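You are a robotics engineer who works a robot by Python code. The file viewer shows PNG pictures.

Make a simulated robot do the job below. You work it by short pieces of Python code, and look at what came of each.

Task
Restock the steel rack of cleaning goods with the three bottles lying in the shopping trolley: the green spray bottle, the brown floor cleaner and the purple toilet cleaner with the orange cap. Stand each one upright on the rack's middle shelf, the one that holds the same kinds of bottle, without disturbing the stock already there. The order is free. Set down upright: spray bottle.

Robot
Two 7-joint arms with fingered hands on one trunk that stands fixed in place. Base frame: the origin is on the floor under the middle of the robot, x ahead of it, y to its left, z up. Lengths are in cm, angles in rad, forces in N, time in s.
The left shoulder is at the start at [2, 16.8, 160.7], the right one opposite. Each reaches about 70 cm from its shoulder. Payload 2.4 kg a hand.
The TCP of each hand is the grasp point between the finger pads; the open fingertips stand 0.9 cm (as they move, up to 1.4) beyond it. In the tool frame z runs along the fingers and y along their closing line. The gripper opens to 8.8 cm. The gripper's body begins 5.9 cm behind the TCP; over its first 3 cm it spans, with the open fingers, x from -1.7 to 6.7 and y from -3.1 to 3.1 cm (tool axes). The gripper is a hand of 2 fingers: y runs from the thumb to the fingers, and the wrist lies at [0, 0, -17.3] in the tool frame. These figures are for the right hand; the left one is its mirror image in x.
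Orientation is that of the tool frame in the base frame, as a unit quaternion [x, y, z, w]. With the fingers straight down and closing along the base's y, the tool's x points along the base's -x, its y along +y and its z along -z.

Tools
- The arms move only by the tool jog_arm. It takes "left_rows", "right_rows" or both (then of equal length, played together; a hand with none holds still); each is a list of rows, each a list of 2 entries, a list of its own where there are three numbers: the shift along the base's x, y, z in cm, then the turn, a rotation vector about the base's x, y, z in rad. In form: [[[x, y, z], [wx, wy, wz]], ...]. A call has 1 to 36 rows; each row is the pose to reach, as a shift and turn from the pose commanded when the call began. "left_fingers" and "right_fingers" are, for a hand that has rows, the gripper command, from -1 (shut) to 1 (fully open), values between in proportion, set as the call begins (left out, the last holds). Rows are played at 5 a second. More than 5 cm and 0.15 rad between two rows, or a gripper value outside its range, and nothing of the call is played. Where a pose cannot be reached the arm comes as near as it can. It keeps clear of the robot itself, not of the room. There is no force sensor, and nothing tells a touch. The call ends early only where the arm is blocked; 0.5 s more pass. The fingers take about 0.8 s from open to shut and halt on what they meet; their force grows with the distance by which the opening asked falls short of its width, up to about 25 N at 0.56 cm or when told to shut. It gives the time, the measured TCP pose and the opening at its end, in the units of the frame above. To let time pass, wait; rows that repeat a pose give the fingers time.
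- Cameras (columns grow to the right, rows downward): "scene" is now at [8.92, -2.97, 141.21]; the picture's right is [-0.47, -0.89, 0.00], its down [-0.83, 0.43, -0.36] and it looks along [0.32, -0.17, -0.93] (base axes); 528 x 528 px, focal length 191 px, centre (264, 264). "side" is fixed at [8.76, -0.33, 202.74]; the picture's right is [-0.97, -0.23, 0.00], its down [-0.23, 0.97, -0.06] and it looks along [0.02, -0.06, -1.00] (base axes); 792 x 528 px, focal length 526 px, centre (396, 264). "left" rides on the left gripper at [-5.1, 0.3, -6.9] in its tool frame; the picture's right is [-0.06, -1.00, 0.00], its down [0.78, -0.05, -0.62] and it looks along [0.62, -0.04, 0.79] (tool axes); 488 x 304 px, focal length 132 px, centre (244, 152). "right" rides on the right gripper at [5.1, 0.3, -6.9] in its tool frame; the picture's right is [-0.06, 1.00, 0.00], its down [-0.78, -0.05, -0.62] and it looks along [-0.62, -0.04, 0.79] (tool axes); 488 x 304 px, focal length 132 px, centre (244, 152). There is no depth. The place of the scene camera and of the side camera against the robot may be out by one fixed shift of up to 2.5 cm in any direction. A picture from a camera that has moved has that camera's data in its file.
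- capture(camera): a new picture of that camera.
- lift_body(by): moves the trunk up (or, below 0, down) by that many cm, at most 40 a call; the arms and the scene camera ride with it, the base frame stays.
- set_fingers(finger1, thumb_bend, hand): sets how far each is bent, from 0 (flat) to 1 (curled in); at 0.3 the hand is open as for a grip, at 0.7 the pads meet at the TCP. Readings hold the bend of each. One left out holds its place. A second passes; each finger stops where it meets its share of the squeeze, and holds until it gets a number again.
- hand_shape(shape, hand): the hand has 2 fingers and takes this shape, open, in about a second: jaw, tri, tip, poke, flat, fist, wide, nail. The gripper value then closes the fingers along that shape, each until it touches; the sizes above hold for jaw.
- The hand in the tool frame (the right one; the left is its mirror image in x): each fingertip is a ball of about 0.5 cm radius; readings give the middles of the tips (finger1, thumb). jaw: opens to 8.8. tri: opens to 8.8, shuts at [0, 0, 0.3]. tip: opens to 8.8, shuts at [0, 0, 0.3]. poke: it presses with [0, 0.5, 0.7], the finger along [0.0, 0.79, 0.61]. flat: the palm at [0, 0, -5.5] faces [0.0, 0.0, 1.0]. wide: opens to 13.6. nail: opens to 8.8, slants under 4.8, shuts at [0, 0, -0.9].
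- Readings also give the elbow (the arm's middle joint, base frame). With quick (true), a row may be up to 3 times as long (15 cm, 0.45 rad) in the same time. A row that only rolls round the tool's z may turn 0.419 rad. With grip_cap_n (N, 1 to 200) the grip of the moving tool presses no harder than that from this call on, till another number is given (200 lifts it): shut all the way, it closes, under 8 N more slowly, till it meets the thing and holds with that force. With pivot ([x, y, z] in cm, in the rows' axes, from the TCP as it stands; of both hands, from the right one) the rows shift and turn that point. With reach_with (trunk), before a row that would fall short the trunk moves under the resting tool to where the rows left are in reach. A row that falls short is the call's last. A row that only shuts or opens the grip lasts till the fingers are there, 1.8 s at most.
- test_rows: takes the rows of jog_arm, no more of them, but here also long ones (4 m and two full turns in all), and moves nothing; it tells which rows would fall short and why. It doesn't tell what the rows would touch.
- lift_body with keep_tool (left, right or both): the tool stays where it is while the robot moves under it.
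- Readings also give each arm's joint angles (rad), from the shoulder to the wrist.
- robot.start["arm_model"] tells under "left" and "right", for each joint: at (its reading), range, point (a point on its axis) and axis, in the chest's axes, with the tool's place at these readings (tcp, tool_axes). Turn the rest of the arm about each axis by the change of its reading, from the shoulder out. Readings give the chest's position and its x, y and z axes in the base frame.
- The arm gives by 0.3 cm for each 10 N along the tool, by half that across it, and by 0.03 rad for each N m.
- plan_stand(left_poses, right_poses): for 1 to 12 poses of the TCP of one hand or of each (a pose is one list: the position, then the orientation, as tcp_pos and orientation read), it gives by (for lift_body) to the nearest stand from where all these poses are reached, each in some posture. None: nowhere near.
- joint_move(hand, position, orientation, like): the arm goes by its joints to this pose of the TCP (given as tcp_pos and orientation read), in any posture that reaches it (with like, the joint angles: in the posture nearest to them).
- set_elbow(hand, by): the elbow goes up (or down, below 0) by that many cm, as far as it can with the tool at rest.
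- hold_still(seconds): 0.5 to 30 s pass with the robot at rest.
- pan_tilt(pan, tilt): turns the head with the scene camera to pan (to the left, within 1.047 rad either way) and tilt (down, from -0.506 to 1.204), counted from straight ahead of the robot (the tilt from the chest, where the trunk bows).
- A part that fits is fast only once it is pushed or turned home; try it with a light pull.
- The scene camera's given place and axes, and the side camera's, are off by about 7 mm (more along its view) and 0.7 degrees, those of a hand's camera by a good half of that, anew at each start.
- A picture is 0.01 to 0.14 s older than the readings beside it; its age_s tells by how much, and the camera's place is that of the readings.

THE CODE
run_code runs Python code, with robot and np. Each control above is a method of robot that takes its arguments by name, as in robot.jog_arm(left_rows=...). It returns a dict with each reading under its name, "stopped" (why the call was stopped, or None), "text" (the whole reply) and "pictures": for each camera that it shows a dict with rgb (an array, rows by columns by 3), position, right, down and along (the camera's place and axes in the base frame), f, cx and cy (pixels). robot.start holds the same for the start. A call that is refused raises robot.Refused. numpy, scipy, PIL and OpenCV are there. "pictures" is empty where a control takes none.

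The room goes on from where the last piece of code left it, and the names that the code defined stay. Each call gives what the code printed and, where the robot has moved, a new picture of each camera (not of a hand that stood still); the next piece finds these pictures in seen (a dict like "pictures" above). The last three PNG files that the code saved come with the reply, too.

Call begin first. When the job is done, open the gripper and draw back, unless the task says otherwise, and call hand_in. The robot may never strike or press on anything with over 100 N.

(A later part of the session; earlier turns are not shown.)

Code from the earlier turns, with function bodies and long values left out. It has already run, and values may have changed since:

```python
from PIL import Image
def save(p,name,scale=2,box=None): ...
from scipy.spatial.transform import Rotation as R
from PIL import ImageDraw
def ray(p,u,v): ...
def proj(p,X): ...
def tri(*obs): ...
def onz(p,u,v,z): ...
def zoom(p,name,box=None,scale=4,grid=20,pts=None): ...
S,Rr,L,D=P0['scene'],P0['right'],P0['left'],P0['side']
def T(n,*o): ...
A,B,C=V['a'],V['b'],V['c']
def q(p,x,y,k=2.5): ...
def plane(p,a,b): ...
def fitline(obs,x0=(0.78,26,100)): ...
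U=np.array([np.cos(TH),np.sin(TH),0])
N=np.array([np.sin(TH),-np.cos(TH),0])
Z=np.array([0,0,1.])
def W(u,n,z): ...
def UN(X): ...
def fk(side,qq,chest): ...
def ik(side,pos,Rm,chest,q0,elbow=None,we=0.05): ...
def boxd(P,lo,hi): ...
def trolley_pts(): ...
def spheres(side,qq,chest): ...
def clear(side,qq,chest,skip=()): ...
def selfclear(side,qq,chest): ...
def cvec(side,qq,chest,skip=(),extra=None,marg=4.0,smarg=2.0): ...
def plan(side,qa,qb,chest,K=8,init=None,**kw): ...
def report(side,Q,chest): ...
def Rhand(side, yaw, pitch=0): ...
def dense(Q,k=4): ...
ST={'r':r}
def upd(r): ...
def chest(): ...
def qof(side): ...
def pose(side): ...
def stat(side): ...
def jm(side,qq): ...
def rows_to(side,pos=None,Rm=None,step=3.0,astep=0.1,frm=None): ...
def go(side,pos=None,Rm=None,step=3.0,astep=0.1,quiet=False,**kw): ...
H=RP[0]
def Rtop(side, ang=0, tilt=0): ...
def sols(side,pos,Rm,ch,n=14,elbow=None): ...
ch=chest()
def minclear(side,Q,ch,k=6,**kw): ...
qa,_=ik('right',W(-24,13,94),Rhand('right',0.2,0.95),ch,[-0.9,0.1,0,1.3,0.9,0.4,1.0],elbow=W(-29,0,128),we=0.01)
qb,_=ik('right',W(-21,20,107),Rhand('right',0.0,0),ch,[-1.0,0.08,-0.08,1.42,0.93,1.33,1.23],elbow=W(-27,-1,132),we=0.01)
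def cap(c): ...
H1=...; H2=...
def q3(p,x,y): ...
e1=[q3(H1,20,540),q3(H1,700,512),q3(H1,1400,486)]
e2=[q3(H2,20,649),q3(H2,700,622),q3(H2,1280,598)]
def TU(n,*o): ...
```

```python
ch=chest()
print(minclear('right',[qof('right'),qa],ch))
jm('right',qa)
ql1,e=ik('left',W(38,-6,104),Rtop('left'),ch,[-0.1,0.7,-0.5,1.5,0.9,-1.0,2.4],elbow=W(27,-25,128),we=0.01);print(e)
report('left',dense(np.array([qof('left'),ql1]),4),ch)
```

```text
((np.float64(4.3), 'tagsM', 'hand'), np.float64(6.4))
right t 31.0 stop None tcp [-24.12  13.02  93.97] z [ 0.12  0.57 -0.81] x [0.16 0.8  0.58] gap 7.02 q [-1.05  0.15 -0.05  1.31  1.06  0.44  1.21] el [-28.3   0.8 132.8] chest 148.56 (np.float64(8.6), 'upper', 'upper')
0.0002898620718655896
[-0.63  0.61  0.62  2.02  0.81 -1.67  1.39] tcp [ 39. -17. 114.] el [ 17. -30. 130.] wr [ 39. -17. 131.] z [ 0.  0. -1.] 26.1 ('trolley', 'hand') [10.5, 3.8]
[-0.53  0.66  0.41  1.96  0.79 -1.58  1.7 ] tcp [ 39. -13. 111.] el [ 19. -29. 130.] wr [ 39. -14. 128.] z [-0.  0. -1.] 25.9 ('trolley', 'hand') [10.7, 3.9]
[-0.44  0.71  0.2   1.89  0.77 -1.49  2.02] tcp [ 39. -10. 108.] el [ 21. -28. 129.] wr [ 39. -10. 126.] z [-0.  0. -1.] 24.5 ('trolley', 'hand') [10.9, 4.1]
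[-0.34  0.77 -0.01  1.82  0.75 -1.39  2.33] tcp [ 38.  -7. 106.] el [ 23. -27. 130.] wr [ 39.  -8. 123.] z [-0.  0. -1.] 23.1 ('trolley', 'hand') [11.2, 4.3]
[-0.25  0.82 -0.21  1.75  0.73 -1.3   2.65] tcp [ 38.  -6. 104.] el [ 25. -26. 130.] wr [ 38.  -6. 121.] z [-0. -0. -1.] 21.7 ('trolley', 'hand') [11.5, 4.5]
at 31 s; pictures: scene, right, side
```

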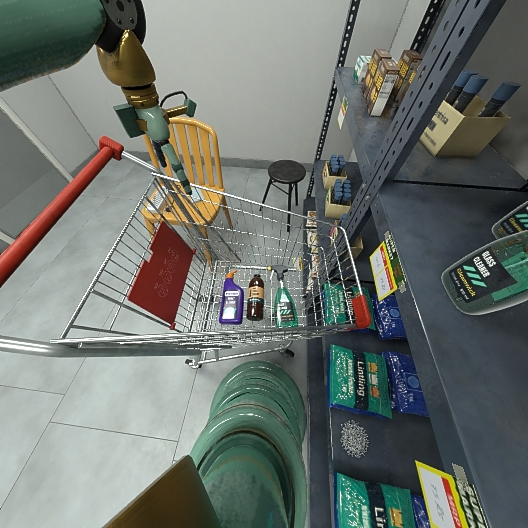

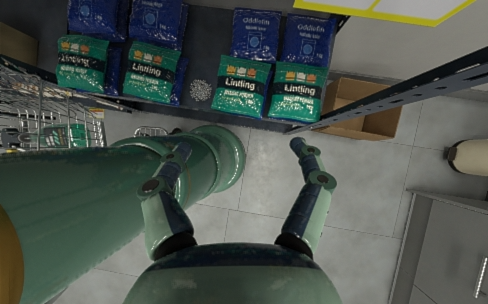

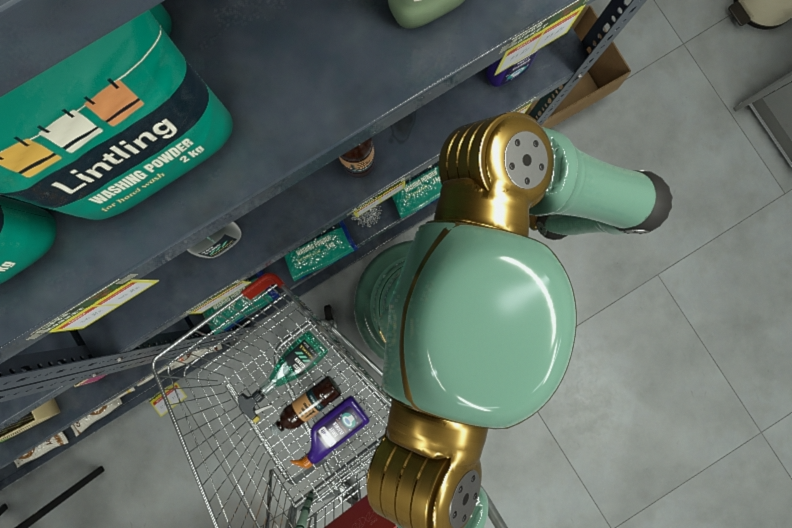

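```python
jm('left',ql1)
r=upd(robot.lift_body(by=-20));stat('left');stat('right')
go('left',W(41,-4,84),Rtop('left',0,0.35))
G1=cap('left');zoom(G1,'a.png',scale=3.2)
S1=cap('scene');zoom(S1,'b.png',scale=2.5,grid=40)
```

```text
left t 32.9 stop None tcp [ 37.89  -6.1  103.86] z [-0.  0. -1.] x [-1.  0.  0.] gap 8.78 q [-0.28  0.8  -0.17  1.78  0.71 -1.32  2.64] el [ 24.9 -26.  129.5] chest 148.62 (np.float64(21.5), 'trolley', 'hand')
left t 35.9 stop None tcp [37.86 -6.01 83.92] z [-0.  0. -1.] x [-1.  0.  0.] gap 8.78 q [-0.28  0.43  0.17  1.8   0.46 -1.54  2.3 ] el [ 18.8 -21.6 104.5] chest 128.65 (np.float64(8.1), 'trolley', 'upper')
right t 35.9 stop None tcp [-24.06  13.15  74.  ] z [ 0.12  0.57 -0.81] x [0.16 0.8  0.58] gap 7.02 q [-1.03  0.12 -0.02  1.29  0.95  0.43  1.29] el [-27.8   0.5 112.9] chest 128.65 (np.float64(6.5), 'upper', 'upper')
left t 37.8 stop None tcp [41.19 -4.08 83.86] z [ 0.35  0.   -0.94] x [-0.94  0.   -0.35] gap 8.78 q [-0.3   0.37  0.1   1.83  0.12 -1.28  2.4 ] el [ 16.7 -21.  103.6] chest 128.65 (np.float64(7.3), 'trolley', 'upper')
at 38 s; pictures: scene, right, left, side, a.png, b.png
```

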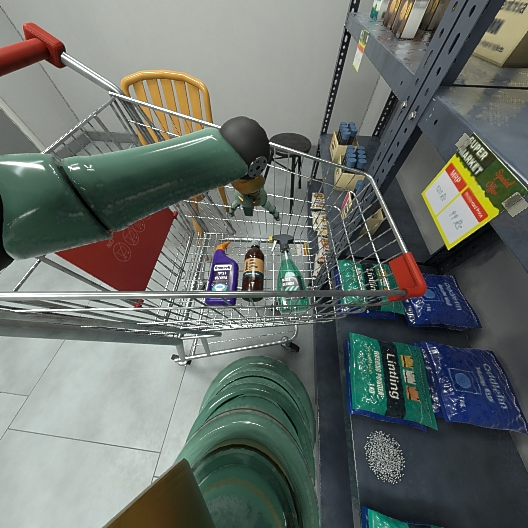

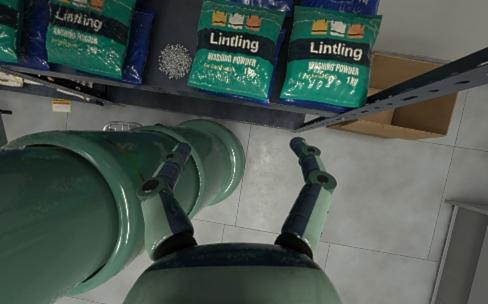

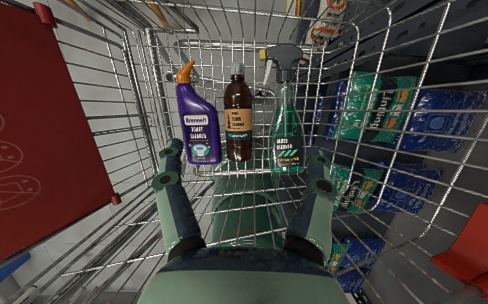

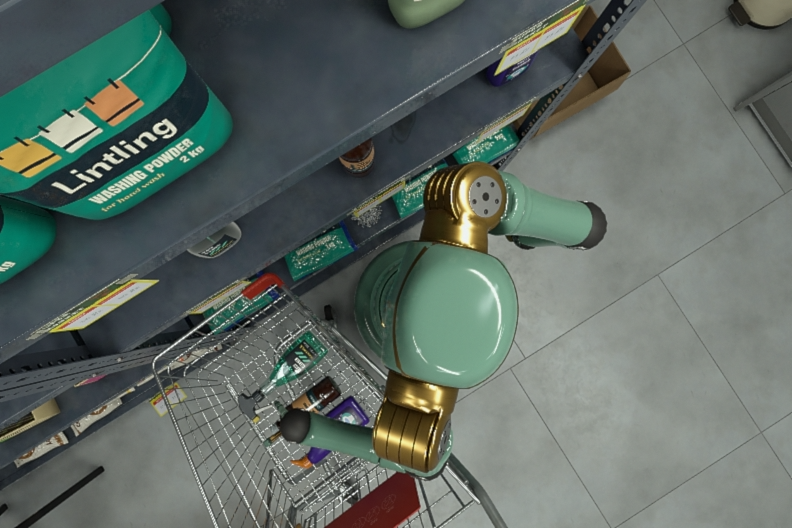

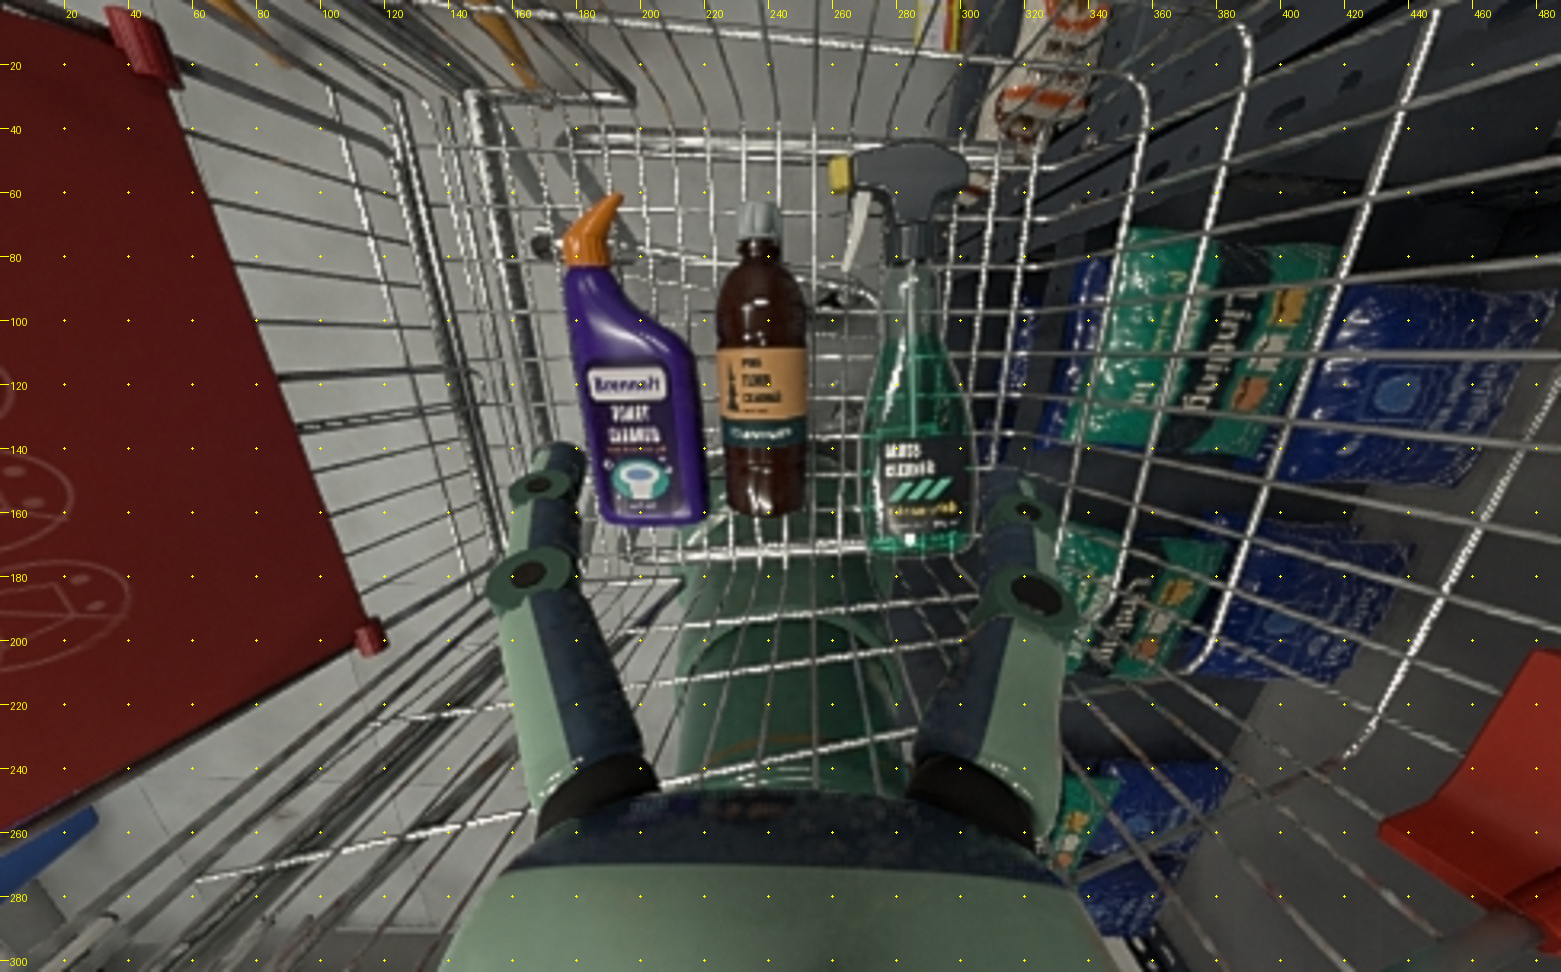

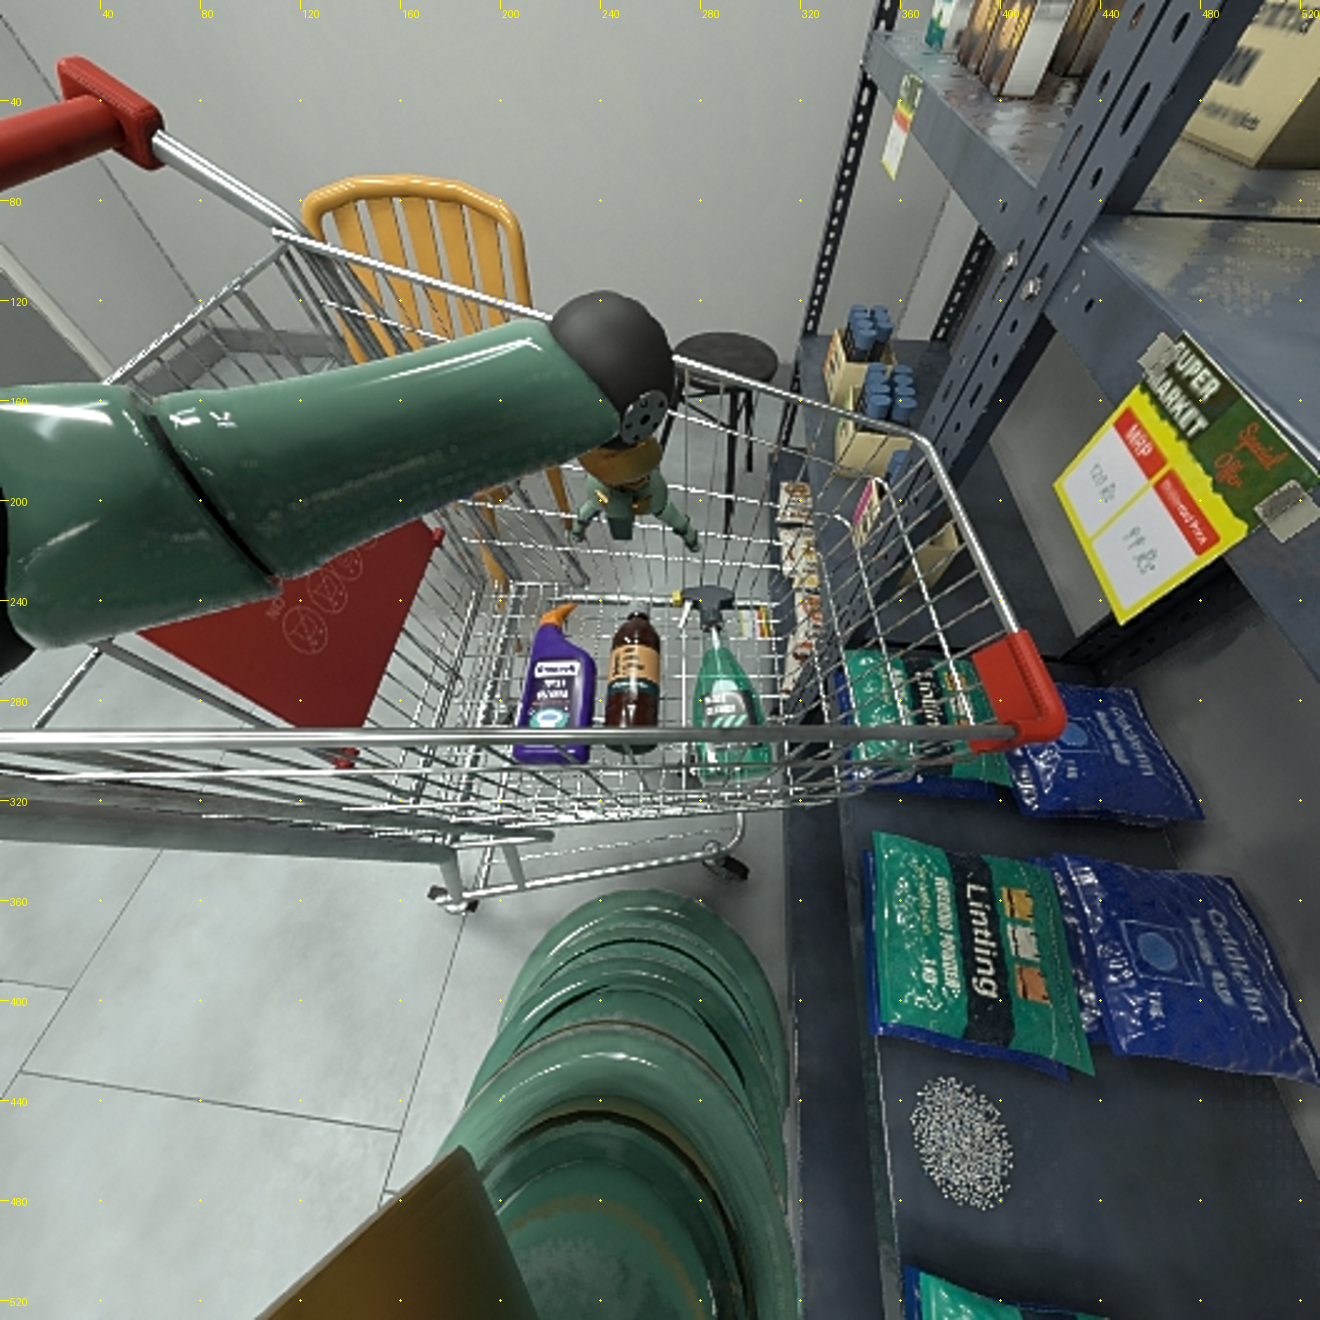

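```python
def jp(side,pos,Rm,elbow=None,q0=None,need=1.5,skip=(),dry=False,we=0.01):
    ch=chest();qc=qof(side)
    qq,e=ik(side,pos,Rm,ch,qc if q0 is None else q0,elbow=None if elbow is None else W(*elbow),we=we)
    c,sc=minclear(side,[qc,qq],ch,k=10,skip=skip)
    print(' plan',qq,'err',round(e,2),c,sc)
    if dry: return qq
    assert e<0.5 and c[0]>need,'bad plan'
    r=upd(robot.joint_move(hand=side,position=[float(x) for x in pos],orientation=[float(x) for x in R.from_matrix(Rm).as_quat()],like=[float(x) for x in qq]))
    stat(side);d=np.abs(qof(side)-qq).max()
    if d>0.15 or r['stopped']: print('DEVIATION',d,r['stopped'])
    return r
jp('left',W(42,4,78),Rtop('left',0,0.35),elbow=(29,-16,110));G2=cap('left')
jp('left',W(42,-11,78),Rtop('left',0,0.35),elbow=(27,-25,112));G3=cap('left')
zoom(G2,'a.png',(100,0,380,230),scale=5.5);zoom(G3,'b.png',(140,0,420,230),scale=5.5)
```

```text
plan [ 0.15  0.62 -0.7   1.38  0.25 -1.07  2.98] err 0.0 (np.float64(7.3), 'trolley', 'upper') 7.4
left t 39.4 stop None tcp [42.02  4.02 77.93] z [ 0.34  0.   -0.94] x [-0.94  0.   -0.34] gap 8.78 q [ 0.13  0.59 -0.62  1.4   0.21 -1.09  2.94] el [ 26.7 -16.6 105.7] chest 128.67 (np.float64(10.4), 'trolley', 'hand')
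 plan [-0.29  0.92 -0.48  1.54  0.32 -0.79  2.98] err 0.0 (np.float64(10.4), 'trolley', 'hand') 9.5
left t 41.0 stop None tcp [ 42.   -11.11  77.97] z [ 0.34  0.   -0.94] x [-0.94  0.   -0.34] gap 8.78 q [-0.36  0.79 -0.25  1.55  0.31 -0.84  2.79] el [ 23.7 -26.6 109.2] chest 128.67 (np.float64(12.6), 'trolley', 'fore')
DEVIATION 0.22800984584493833 None
at 41 s; pictures: scene, left, side, a.png, b.png
```

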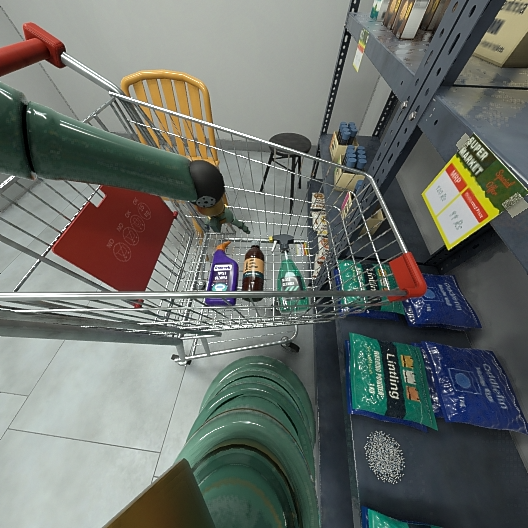

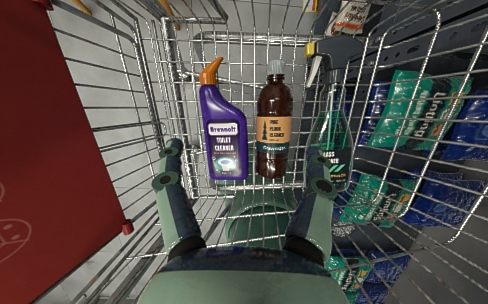

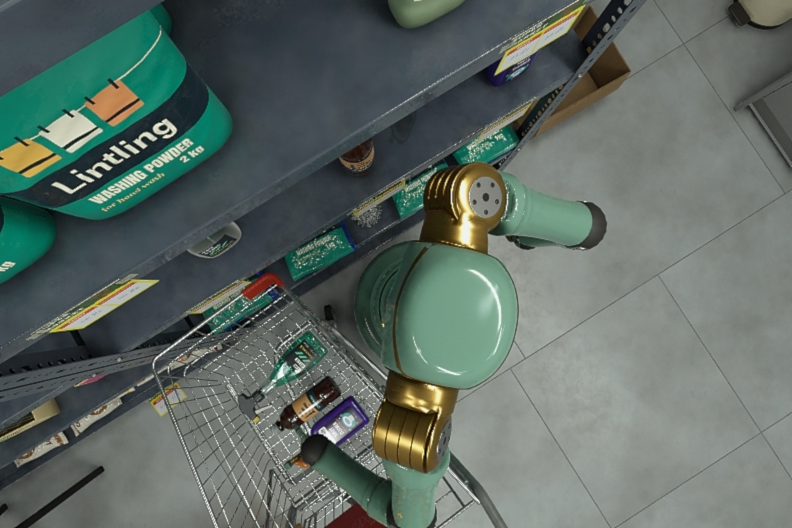

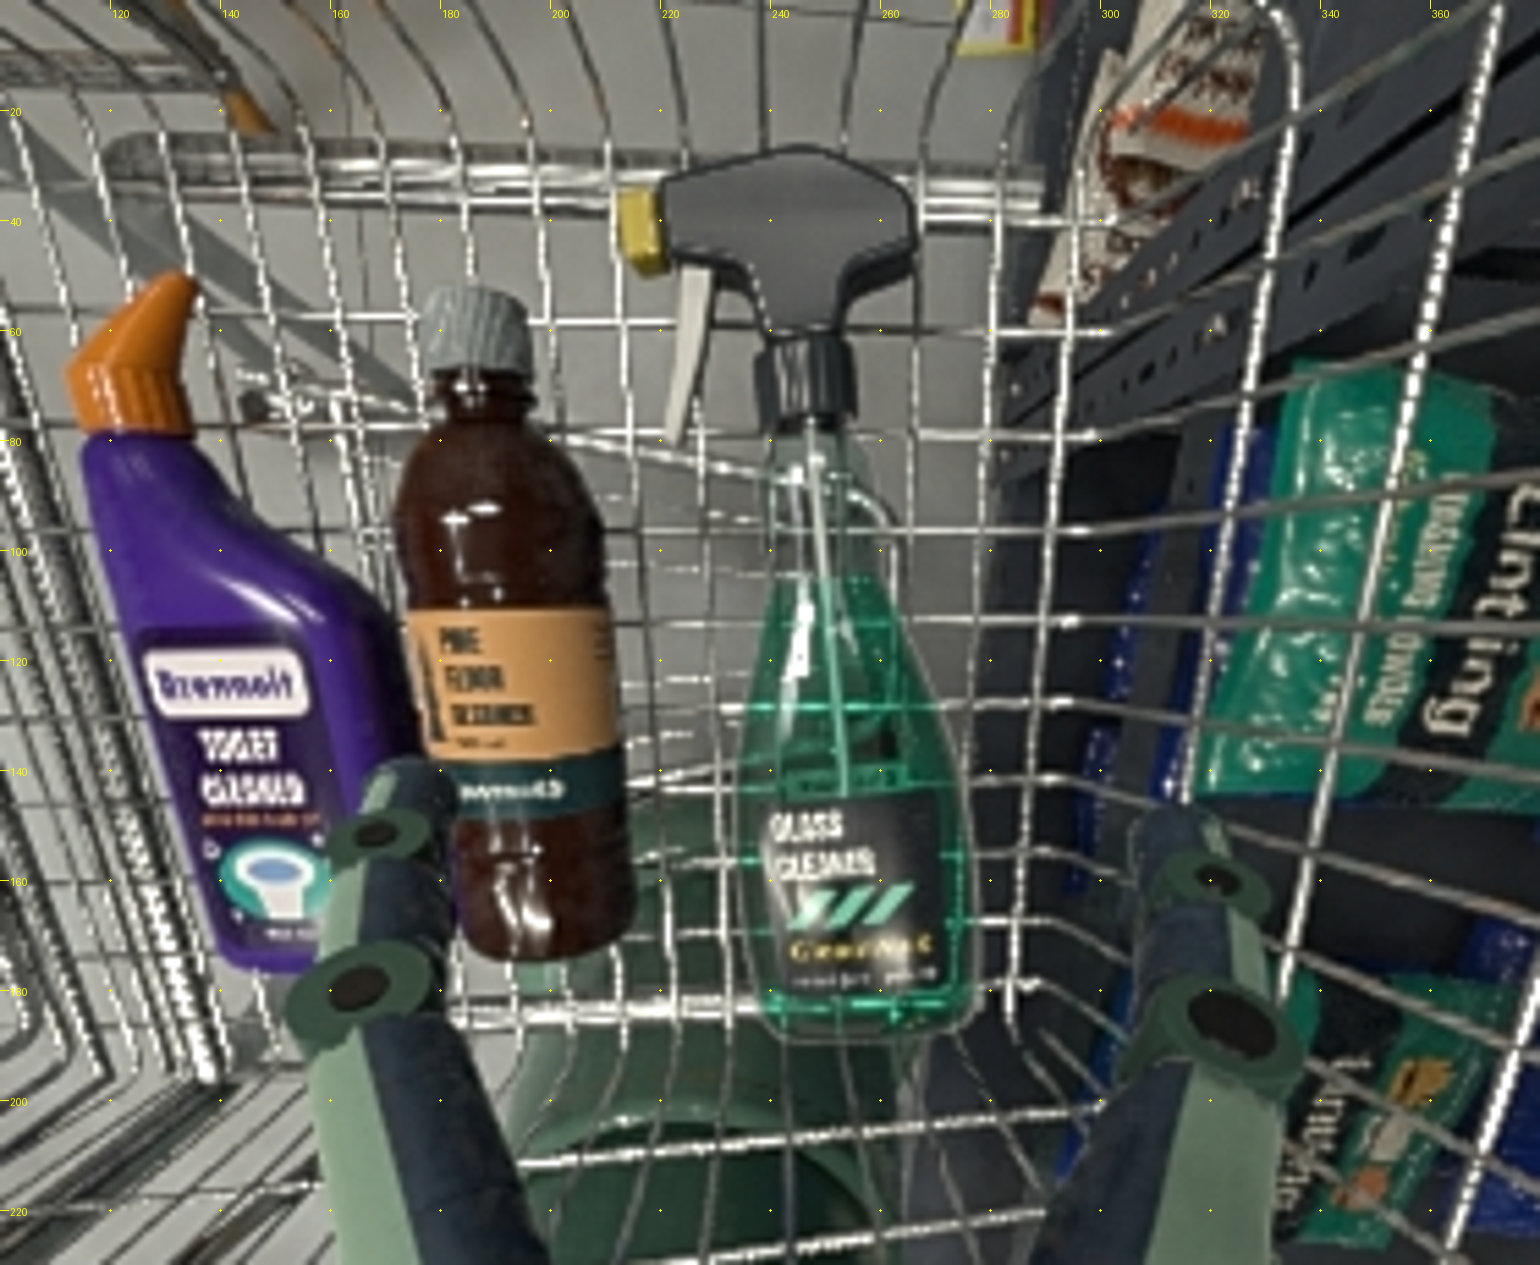

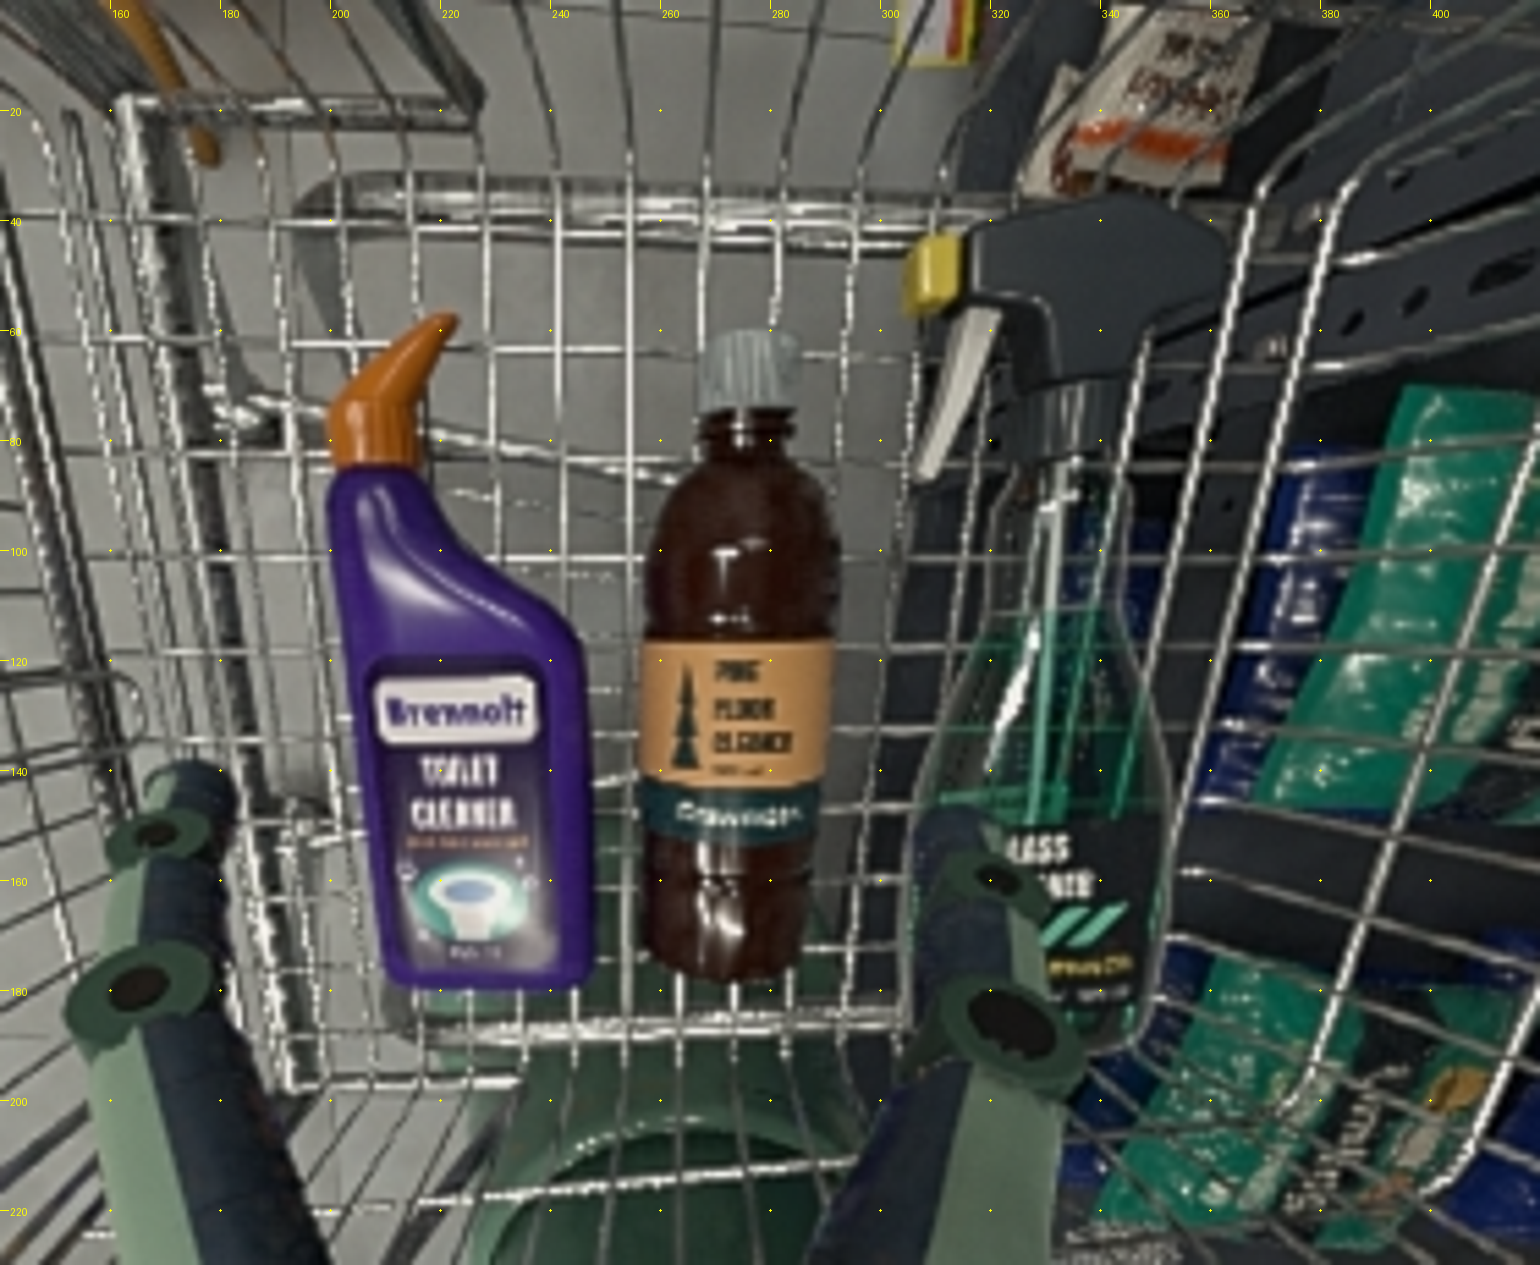

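```python
def g1(x,y): return (G1,x/3.2,y/3.2)
def g2(x,y): return (G2,100+x/5.5,y/5.5)
def g3(x,y): return (G3,140+x/5.5,y/5.5)
TU('p tip',g1(620,197),g2(188,278),g3(452,318))
TU('p logo',g1(641,472),g2(276,872),g3(468,890))
TU('p white TL',g1(590,368),g2(145,650),g3(374,679))
TU('p white TR',g1(665,371),g2(302,650),g3(537,678))
TU('p white BL',g1(593,400),g2(157,717),g3(379,743))
TU('p capbase',g1(587,266),g2(138,434),g3(374,466))
TU('b PINE',g1(751,362),g2(460,638),g3(737,670))
TU('b CLEANER',g1(762,398),g2(492,716),g3(752,742))
TU('b brand',g1(761,433),g2(512,791),g3(738,812))
TU('b captop',g1(758,203),g2(477,288),g3(750,332))
TU('b capbase',g1(758,238),g2(481,373),g3(747,407))
TU('s yellow',g1(840,174),g2(640,228),g3(934,272))
TU('s trigger tip',g1(846,270),g2(672,441),g3(925,478))
TU('s stripe R top',g1(946,479),g2(905,886),g3(1120,906))
TU('s brand end',g1(957,510),g2(932,943),g3(1131,964))
TU('s top',g1(912,142),g2(802,146),g3(1135,194))
TU('s collar',g1(910,226),g2(805,336),g3(1072,382))
```

```text
p tip [ 52.7  -15.12  58.51] [0.13 0.08 0.05]
p logo [ 33.69 -14.01  60.67] [0.13 0.04 0.1 ]
p white TL [ 41.3  -17.49  60.12] [0.04 0.06 0.08]
p white TR [ 41.61 -11.84  60.81] [0.17 0.12 0.06]
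p white BL [ 39.07 -17.31  60.43] [0.03 0.06 0.06]
p capbase [ 48.26 -17.81  58.23] [0.05 0.02 0.03]
b PINE [42.54 -5.61 63.33] [0.11 0.08 0.06]
b CLEANER [40.27 -4.81 63.31] [0.09 0.05 0.05]
b brand [37.66 -4.71 62.34] [0.15 0.08 0.08]
b captop [52.56 -5.67 59.9 ] [0.15 0.12 0.05]
b capbase [50.36 -5.57 60.29] [0.1  0.05 0.08]
s yellow [54.13 -0.59 60.86] [0.08 0.04 0.04]
s trigger tip [48.71  0.37 60.78] [0.05 0.05 0.04]
s stripe R top [35.41  8.53 63.79] [0.18 0.11 0.09]
s brand end [33.13  9.8  63.57] [0.18 0.17 0.09]
s top [55.57  3.69 62.43] [0.45 0.27 0.21]
s collar [51.61  4.28 60.99] [0.16 0.16 0.04]
at 41 s; pictures: none, as the robot has not moved
```

```python
import cv2
def ortho(p,name,zf,ur,nr,px=40):
    ns=np.arange(nr[0],nr[1],1/px);us=np.arange(ur[1],ur[0],-1/px)
    NN,UU=np.meshgrid(ns,us);X=UU[...,None]*U+NN[...,None]*N+zf(UU,NN)[...,None]*Z
    d=X-p['position'];z=d@p['along']
    mu=(p['cx']+p['f']*(d@p['right'])/z-0.5).astype('f4');mv=(p['cy']+p['f']*(d@p['down'])/z-0.5).astype('f4')
    im=Image.fromarray(cv2.remap(np.asarray(p['rgb']).astype('uint8'),mu,mv,cv2.INTER_CUBIC));dr=ImageDraw.Draw(im)
    for n in range(int(np.ceil(nr[0]/2)*2),int(nr[1]),2):
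        dr.text(((n-nr[0])*px+2,0),str(n),fill='yellow')
        for u in range(int(np.ceil(ur[0]/2)*2),int(ur[1]),2):
            x,y=(n-nr[0])*px,(ur[1]-u)*px;dr.ellipse([x-2,y-2,x+2,y+2],fill='yellow')
    for u in range(int(np.ceil(ur[0]/2)*2),int(ur[1]),2): dr.text((0,(ur[1]-u)*px),str(u),fill='yellow')
    if name: im.save(name)
    return im
ortho(G3,'a.png',lambda u,n:57+0.12*(n+5)+2.7,(24,58),(-24,4))
ortho(G2,'b.png',lambda u,n:57+0.12*(n+5)+2.9,(24,58),(-10,18))
```

```text
at 41 s; pictures: a.png, b.png
```

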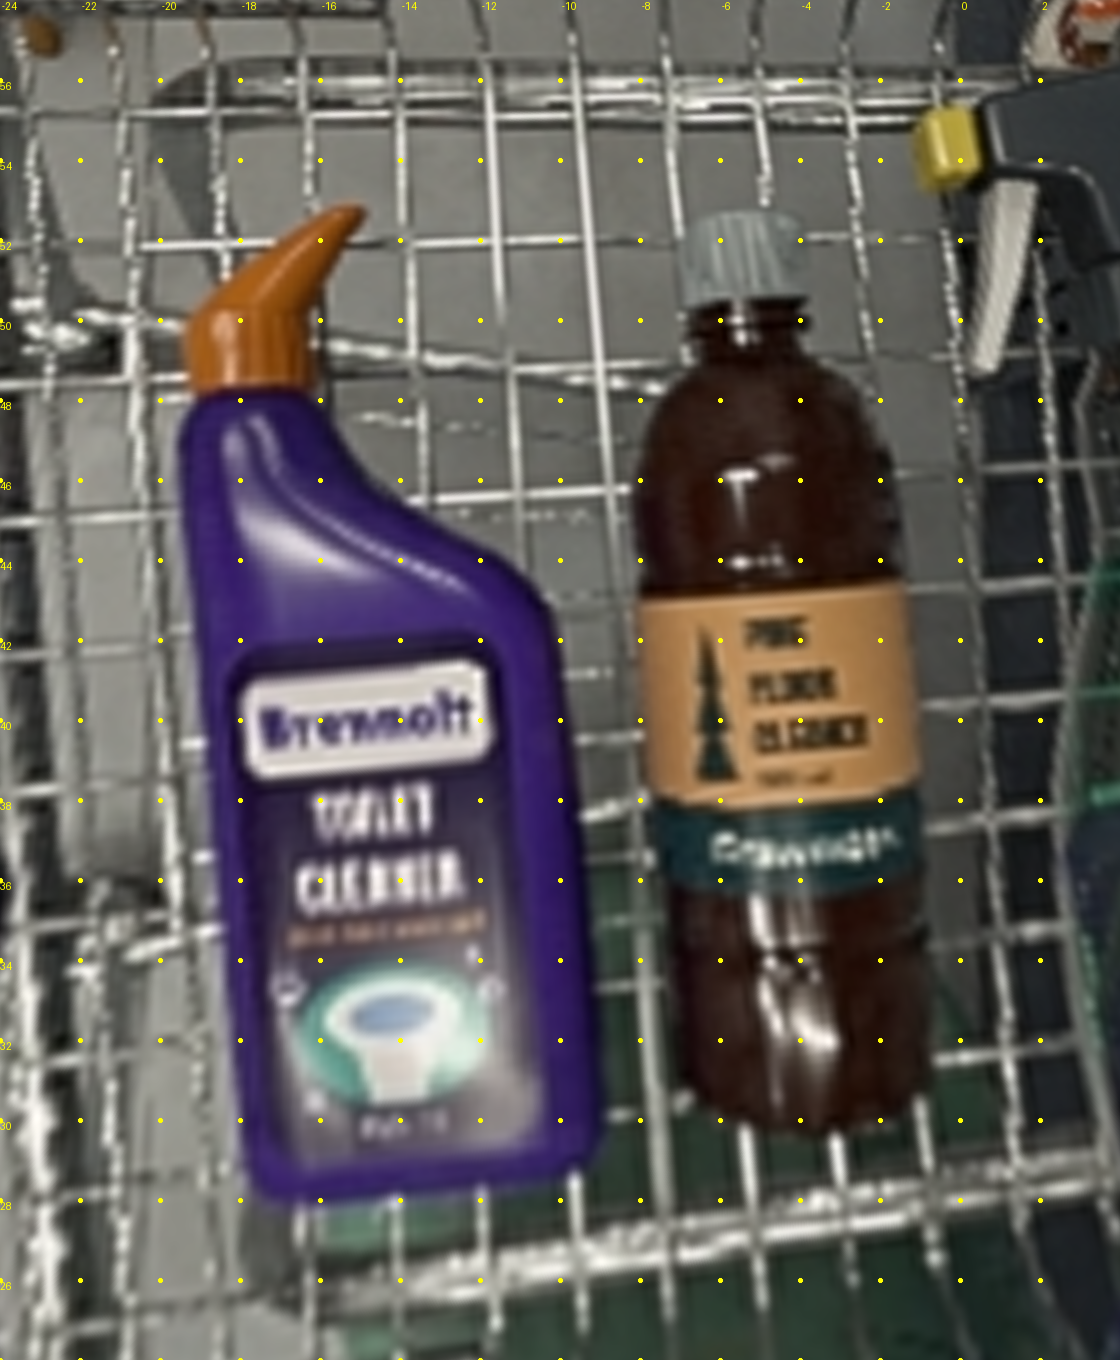

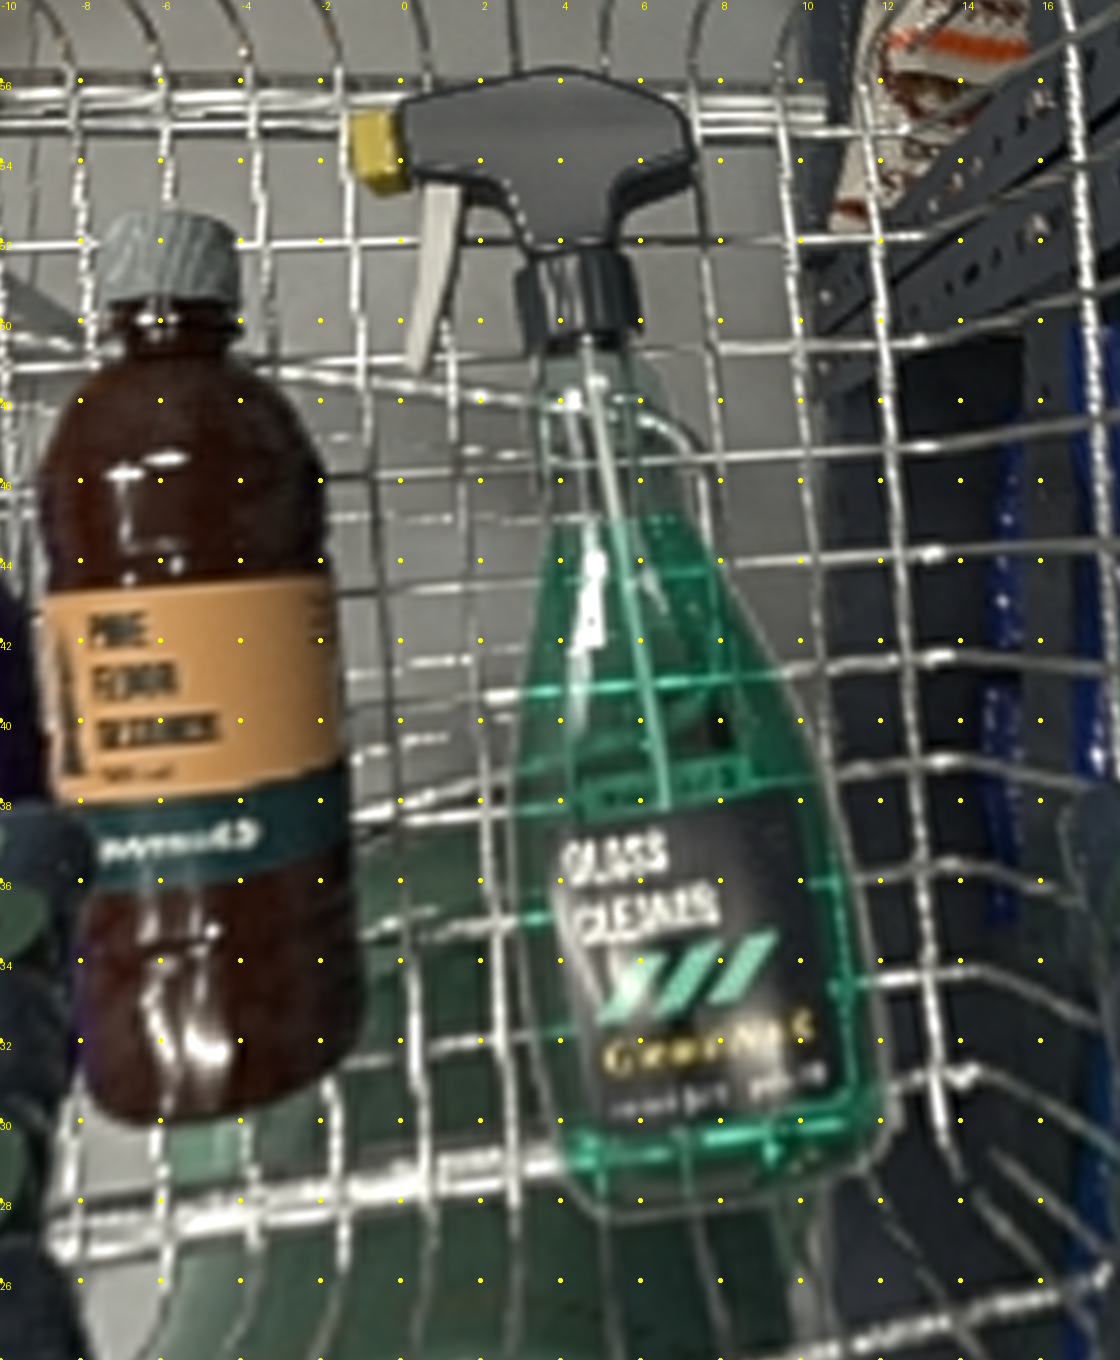

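```python
def Rgrasp(ang,slope=0.12):
    nf=Z-N*slope;nf/=np.linalg.norm(nf)
    a=U*np.cos(ang)-N*np.sin(ang);a=a-Z*(a@nf)/nf[2];a/=np.linalg.norm(a)
    z=-nf;x=-a
    return np.array([x,np.cross(z,x),z]).T
Rs=Rgrasp(0.168)
ps=W(37.7,6.7,61.1)
jp('left',ps-Rs[:,2]*15,Rs,elbow=(25,-16,106),q0=[0.1,0.6,-0.6,1.3,0.7,-1.2,2.8])
r=upd(robot.hand_shape(shape='wide',hand='left'));print(r['left_finger_gap'],r['left_fingertips'],r['left_bend'])
def toolview(p,name,side='left'):
    t,Rm=pose(side);px=50
    ys=np.arange(8.5,-8.5,-1/px);zs=np.arange(4,-7,-1/px);YY,ZZ=np.meshgrid(ys,zs)
    X=t+YY[...,None]*Rm[:,1]+ZZ[...,None]*Rm[:,2]
    d=X-p['position'];z=d@p['along']
    mu=(p['cx']+p['f']*(d@p['right'])/z-0.5).astype('f4');mv=(p['cy']+p['f']*(d@p['down'])/z-0.5).astype('f4')
    im=Image.fromarray(cv2.remap(np.asarray(p['rgb']).astype('uint8'),mu,mv,cv2.INTER_CUBIC));dr=ImageDraw.Draw(im)
    for y in range(-8,9):
        dr.text(((8.5-y)*px,0),str(y),fill='yellow')
        for z_ in range(-6,4): x_,y_=(8.5-y)*px,(4-z_)*px;dr.ellipse([x_-2,y_-2,x_+2,y_+2],fill='yellow');dr.text((0,y_),str(z_),fill='yellow')
    im.save(name)
toolview(cap('left'),'a.png')
def grip(side,v,**kw):
    r=upd(robot.jog_arm(**{side+'_rows':[[[0,0,0],[0,0,0]]]*2,side+'_fingers':v},**kw));print('gap',r[side+'_finger_gap'],r[side+'_fingertips'],r[side+'_bend'],r['stopped']);return r
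grip('left',0.48);stat('left')
toolview(cap('left'),'b.png')
```

```text
plan [ 0.1   0.53 -0.5   1.28  0.63 -1.07  2.77] err 0.0 (np.float64(9.6), 'trolley', 'hand') 9.0
left t 42.5 stop None tcp [37.7   5.05 75.85] z [ 0.    0.12 -0.99] x [-0.99  0.17  0.02] gap 8.78 q [ 0.09  0.49 -0.42  1.31  0.57 -1.1   2.75] el [ 24.8 -15.6 104.2] chest 128.61 (np.float64(9.0), 'trolley', 'hand')
13.59 [[0.01, 7.12, -1.3], [0.02, -7.37, -1.45]] [0.0, 0.0]
gap 10.14 [[0.0, 5.59, -0.08], [0.02, -5.65, -0.02]] [0.21, 0.18] None
left t 45.2 stop None tcp [37.7   4.84 75.96] z [ 0.    0.12 -0.99] x [-0.99  0.17  0.02] gap 10.14 q [ 0.08  0.5  -0.42  1.32  0.57 -1.1   2.75] el [ 24.6 -15.4 104.2] chest 128.67 (np.float64(9.2), 'trolley', 'hand')
at 45 s; pictures: scene, left, side, a.png, b.png
```

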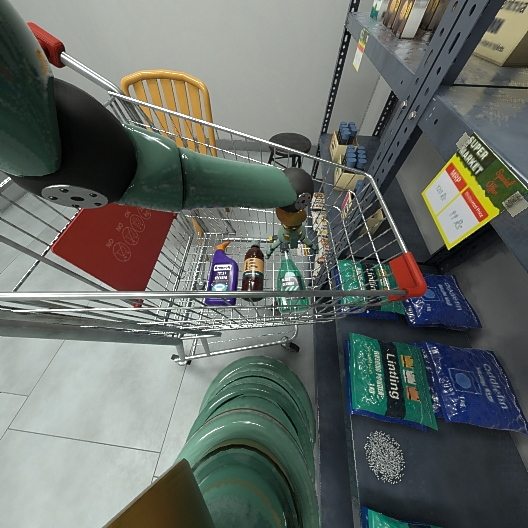

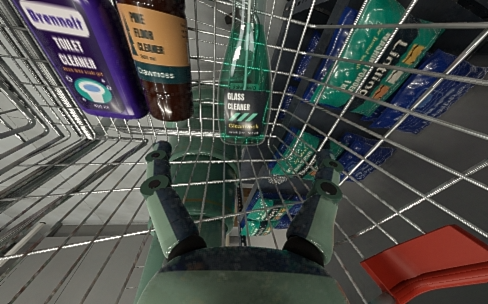

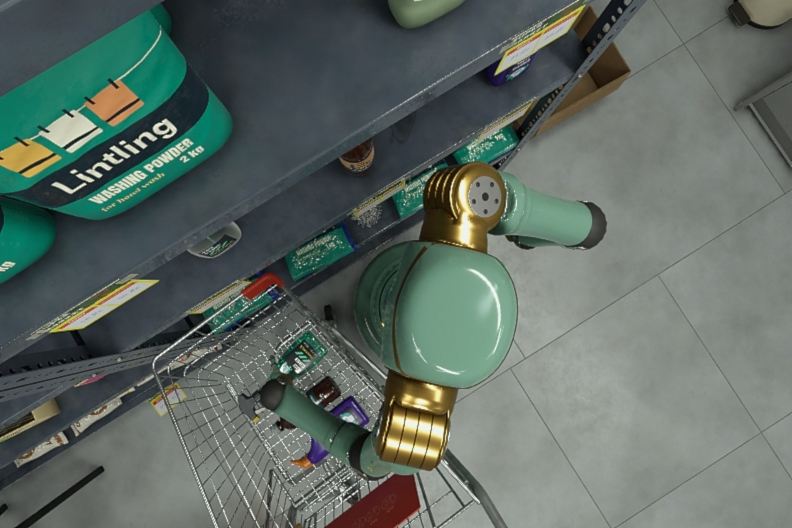

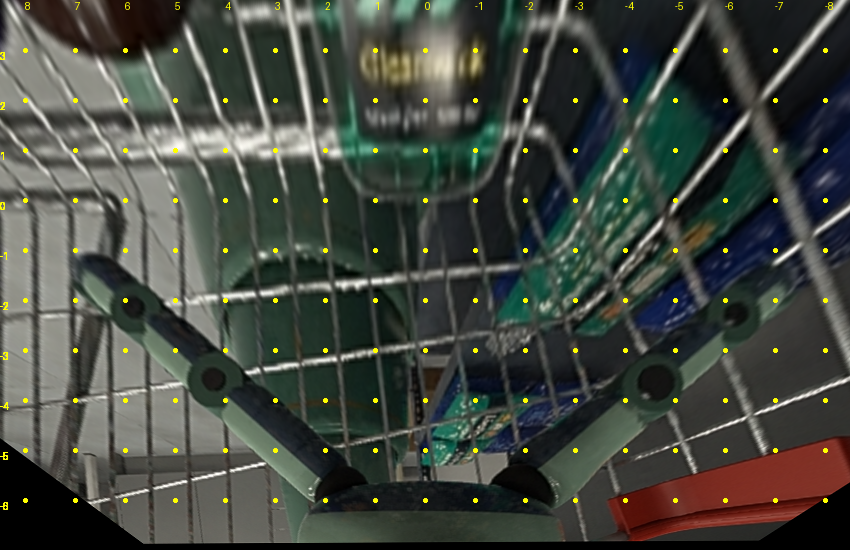

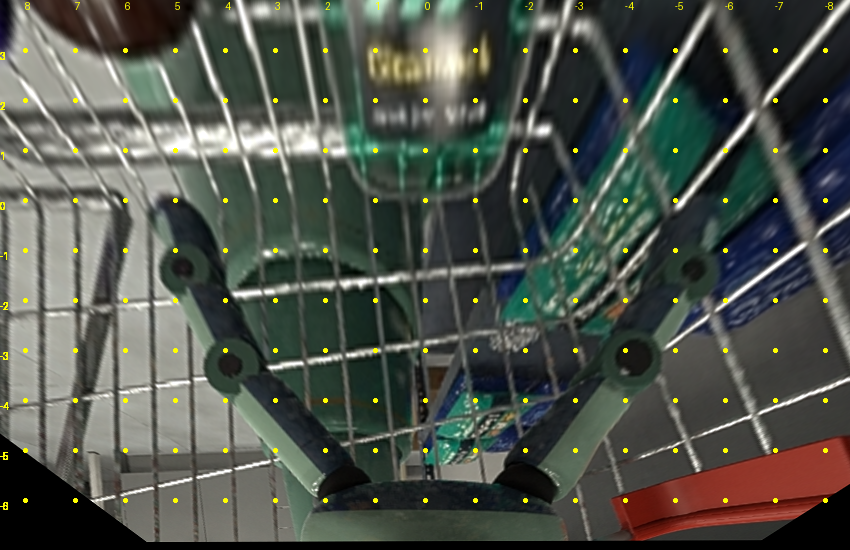

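```python
def tips(side):
    t,Rm=pose(side);return [t+Rm@np.array(x) for x in ST['r'][side+'_fingertips']]
def overlay(p,name,circles,box=None,scale=6,lines=()):
    zoom(p,name,box,scale);im=Image.open(name);d=ImageDraw.Draw(im);b=box or (0,0)
    for X,rad in circles:
        u,v=proj(p,X);z=(X-p['position'])@p['along'];rr=p['f']*rad/z*scale;x=(u-b[0])*scale;y=(v-b[1])*scale
        d.ellipse([x-rr,y-rr,x+rr,y+rr],outline='red')
    for Ln in lines:
        d.line([tuple((proj(p,X)-b[:2])*scale) for X in Ln],fill='red')
    im.save(name)
G4=cap('left');overlay(G4,'a.png',[(x,0.5) for x in tips('left')],(120,0,370,260))
overlay(cap('right'),'b.png',[(x,0.5) for x in tips('right')],(120,100,370,260))
S2=cap('scene');overlay(S2,'c.png',[(x,0.5) for x in tips('left')],(240,180,340,320),scale=9)
print(UN(tips('left')))
```

```text
[[36.76 -0.65 75.4 ]
 [38.64 10.37 76.63]]
at 45 s; pictures: a.png, b.png, c.png
```

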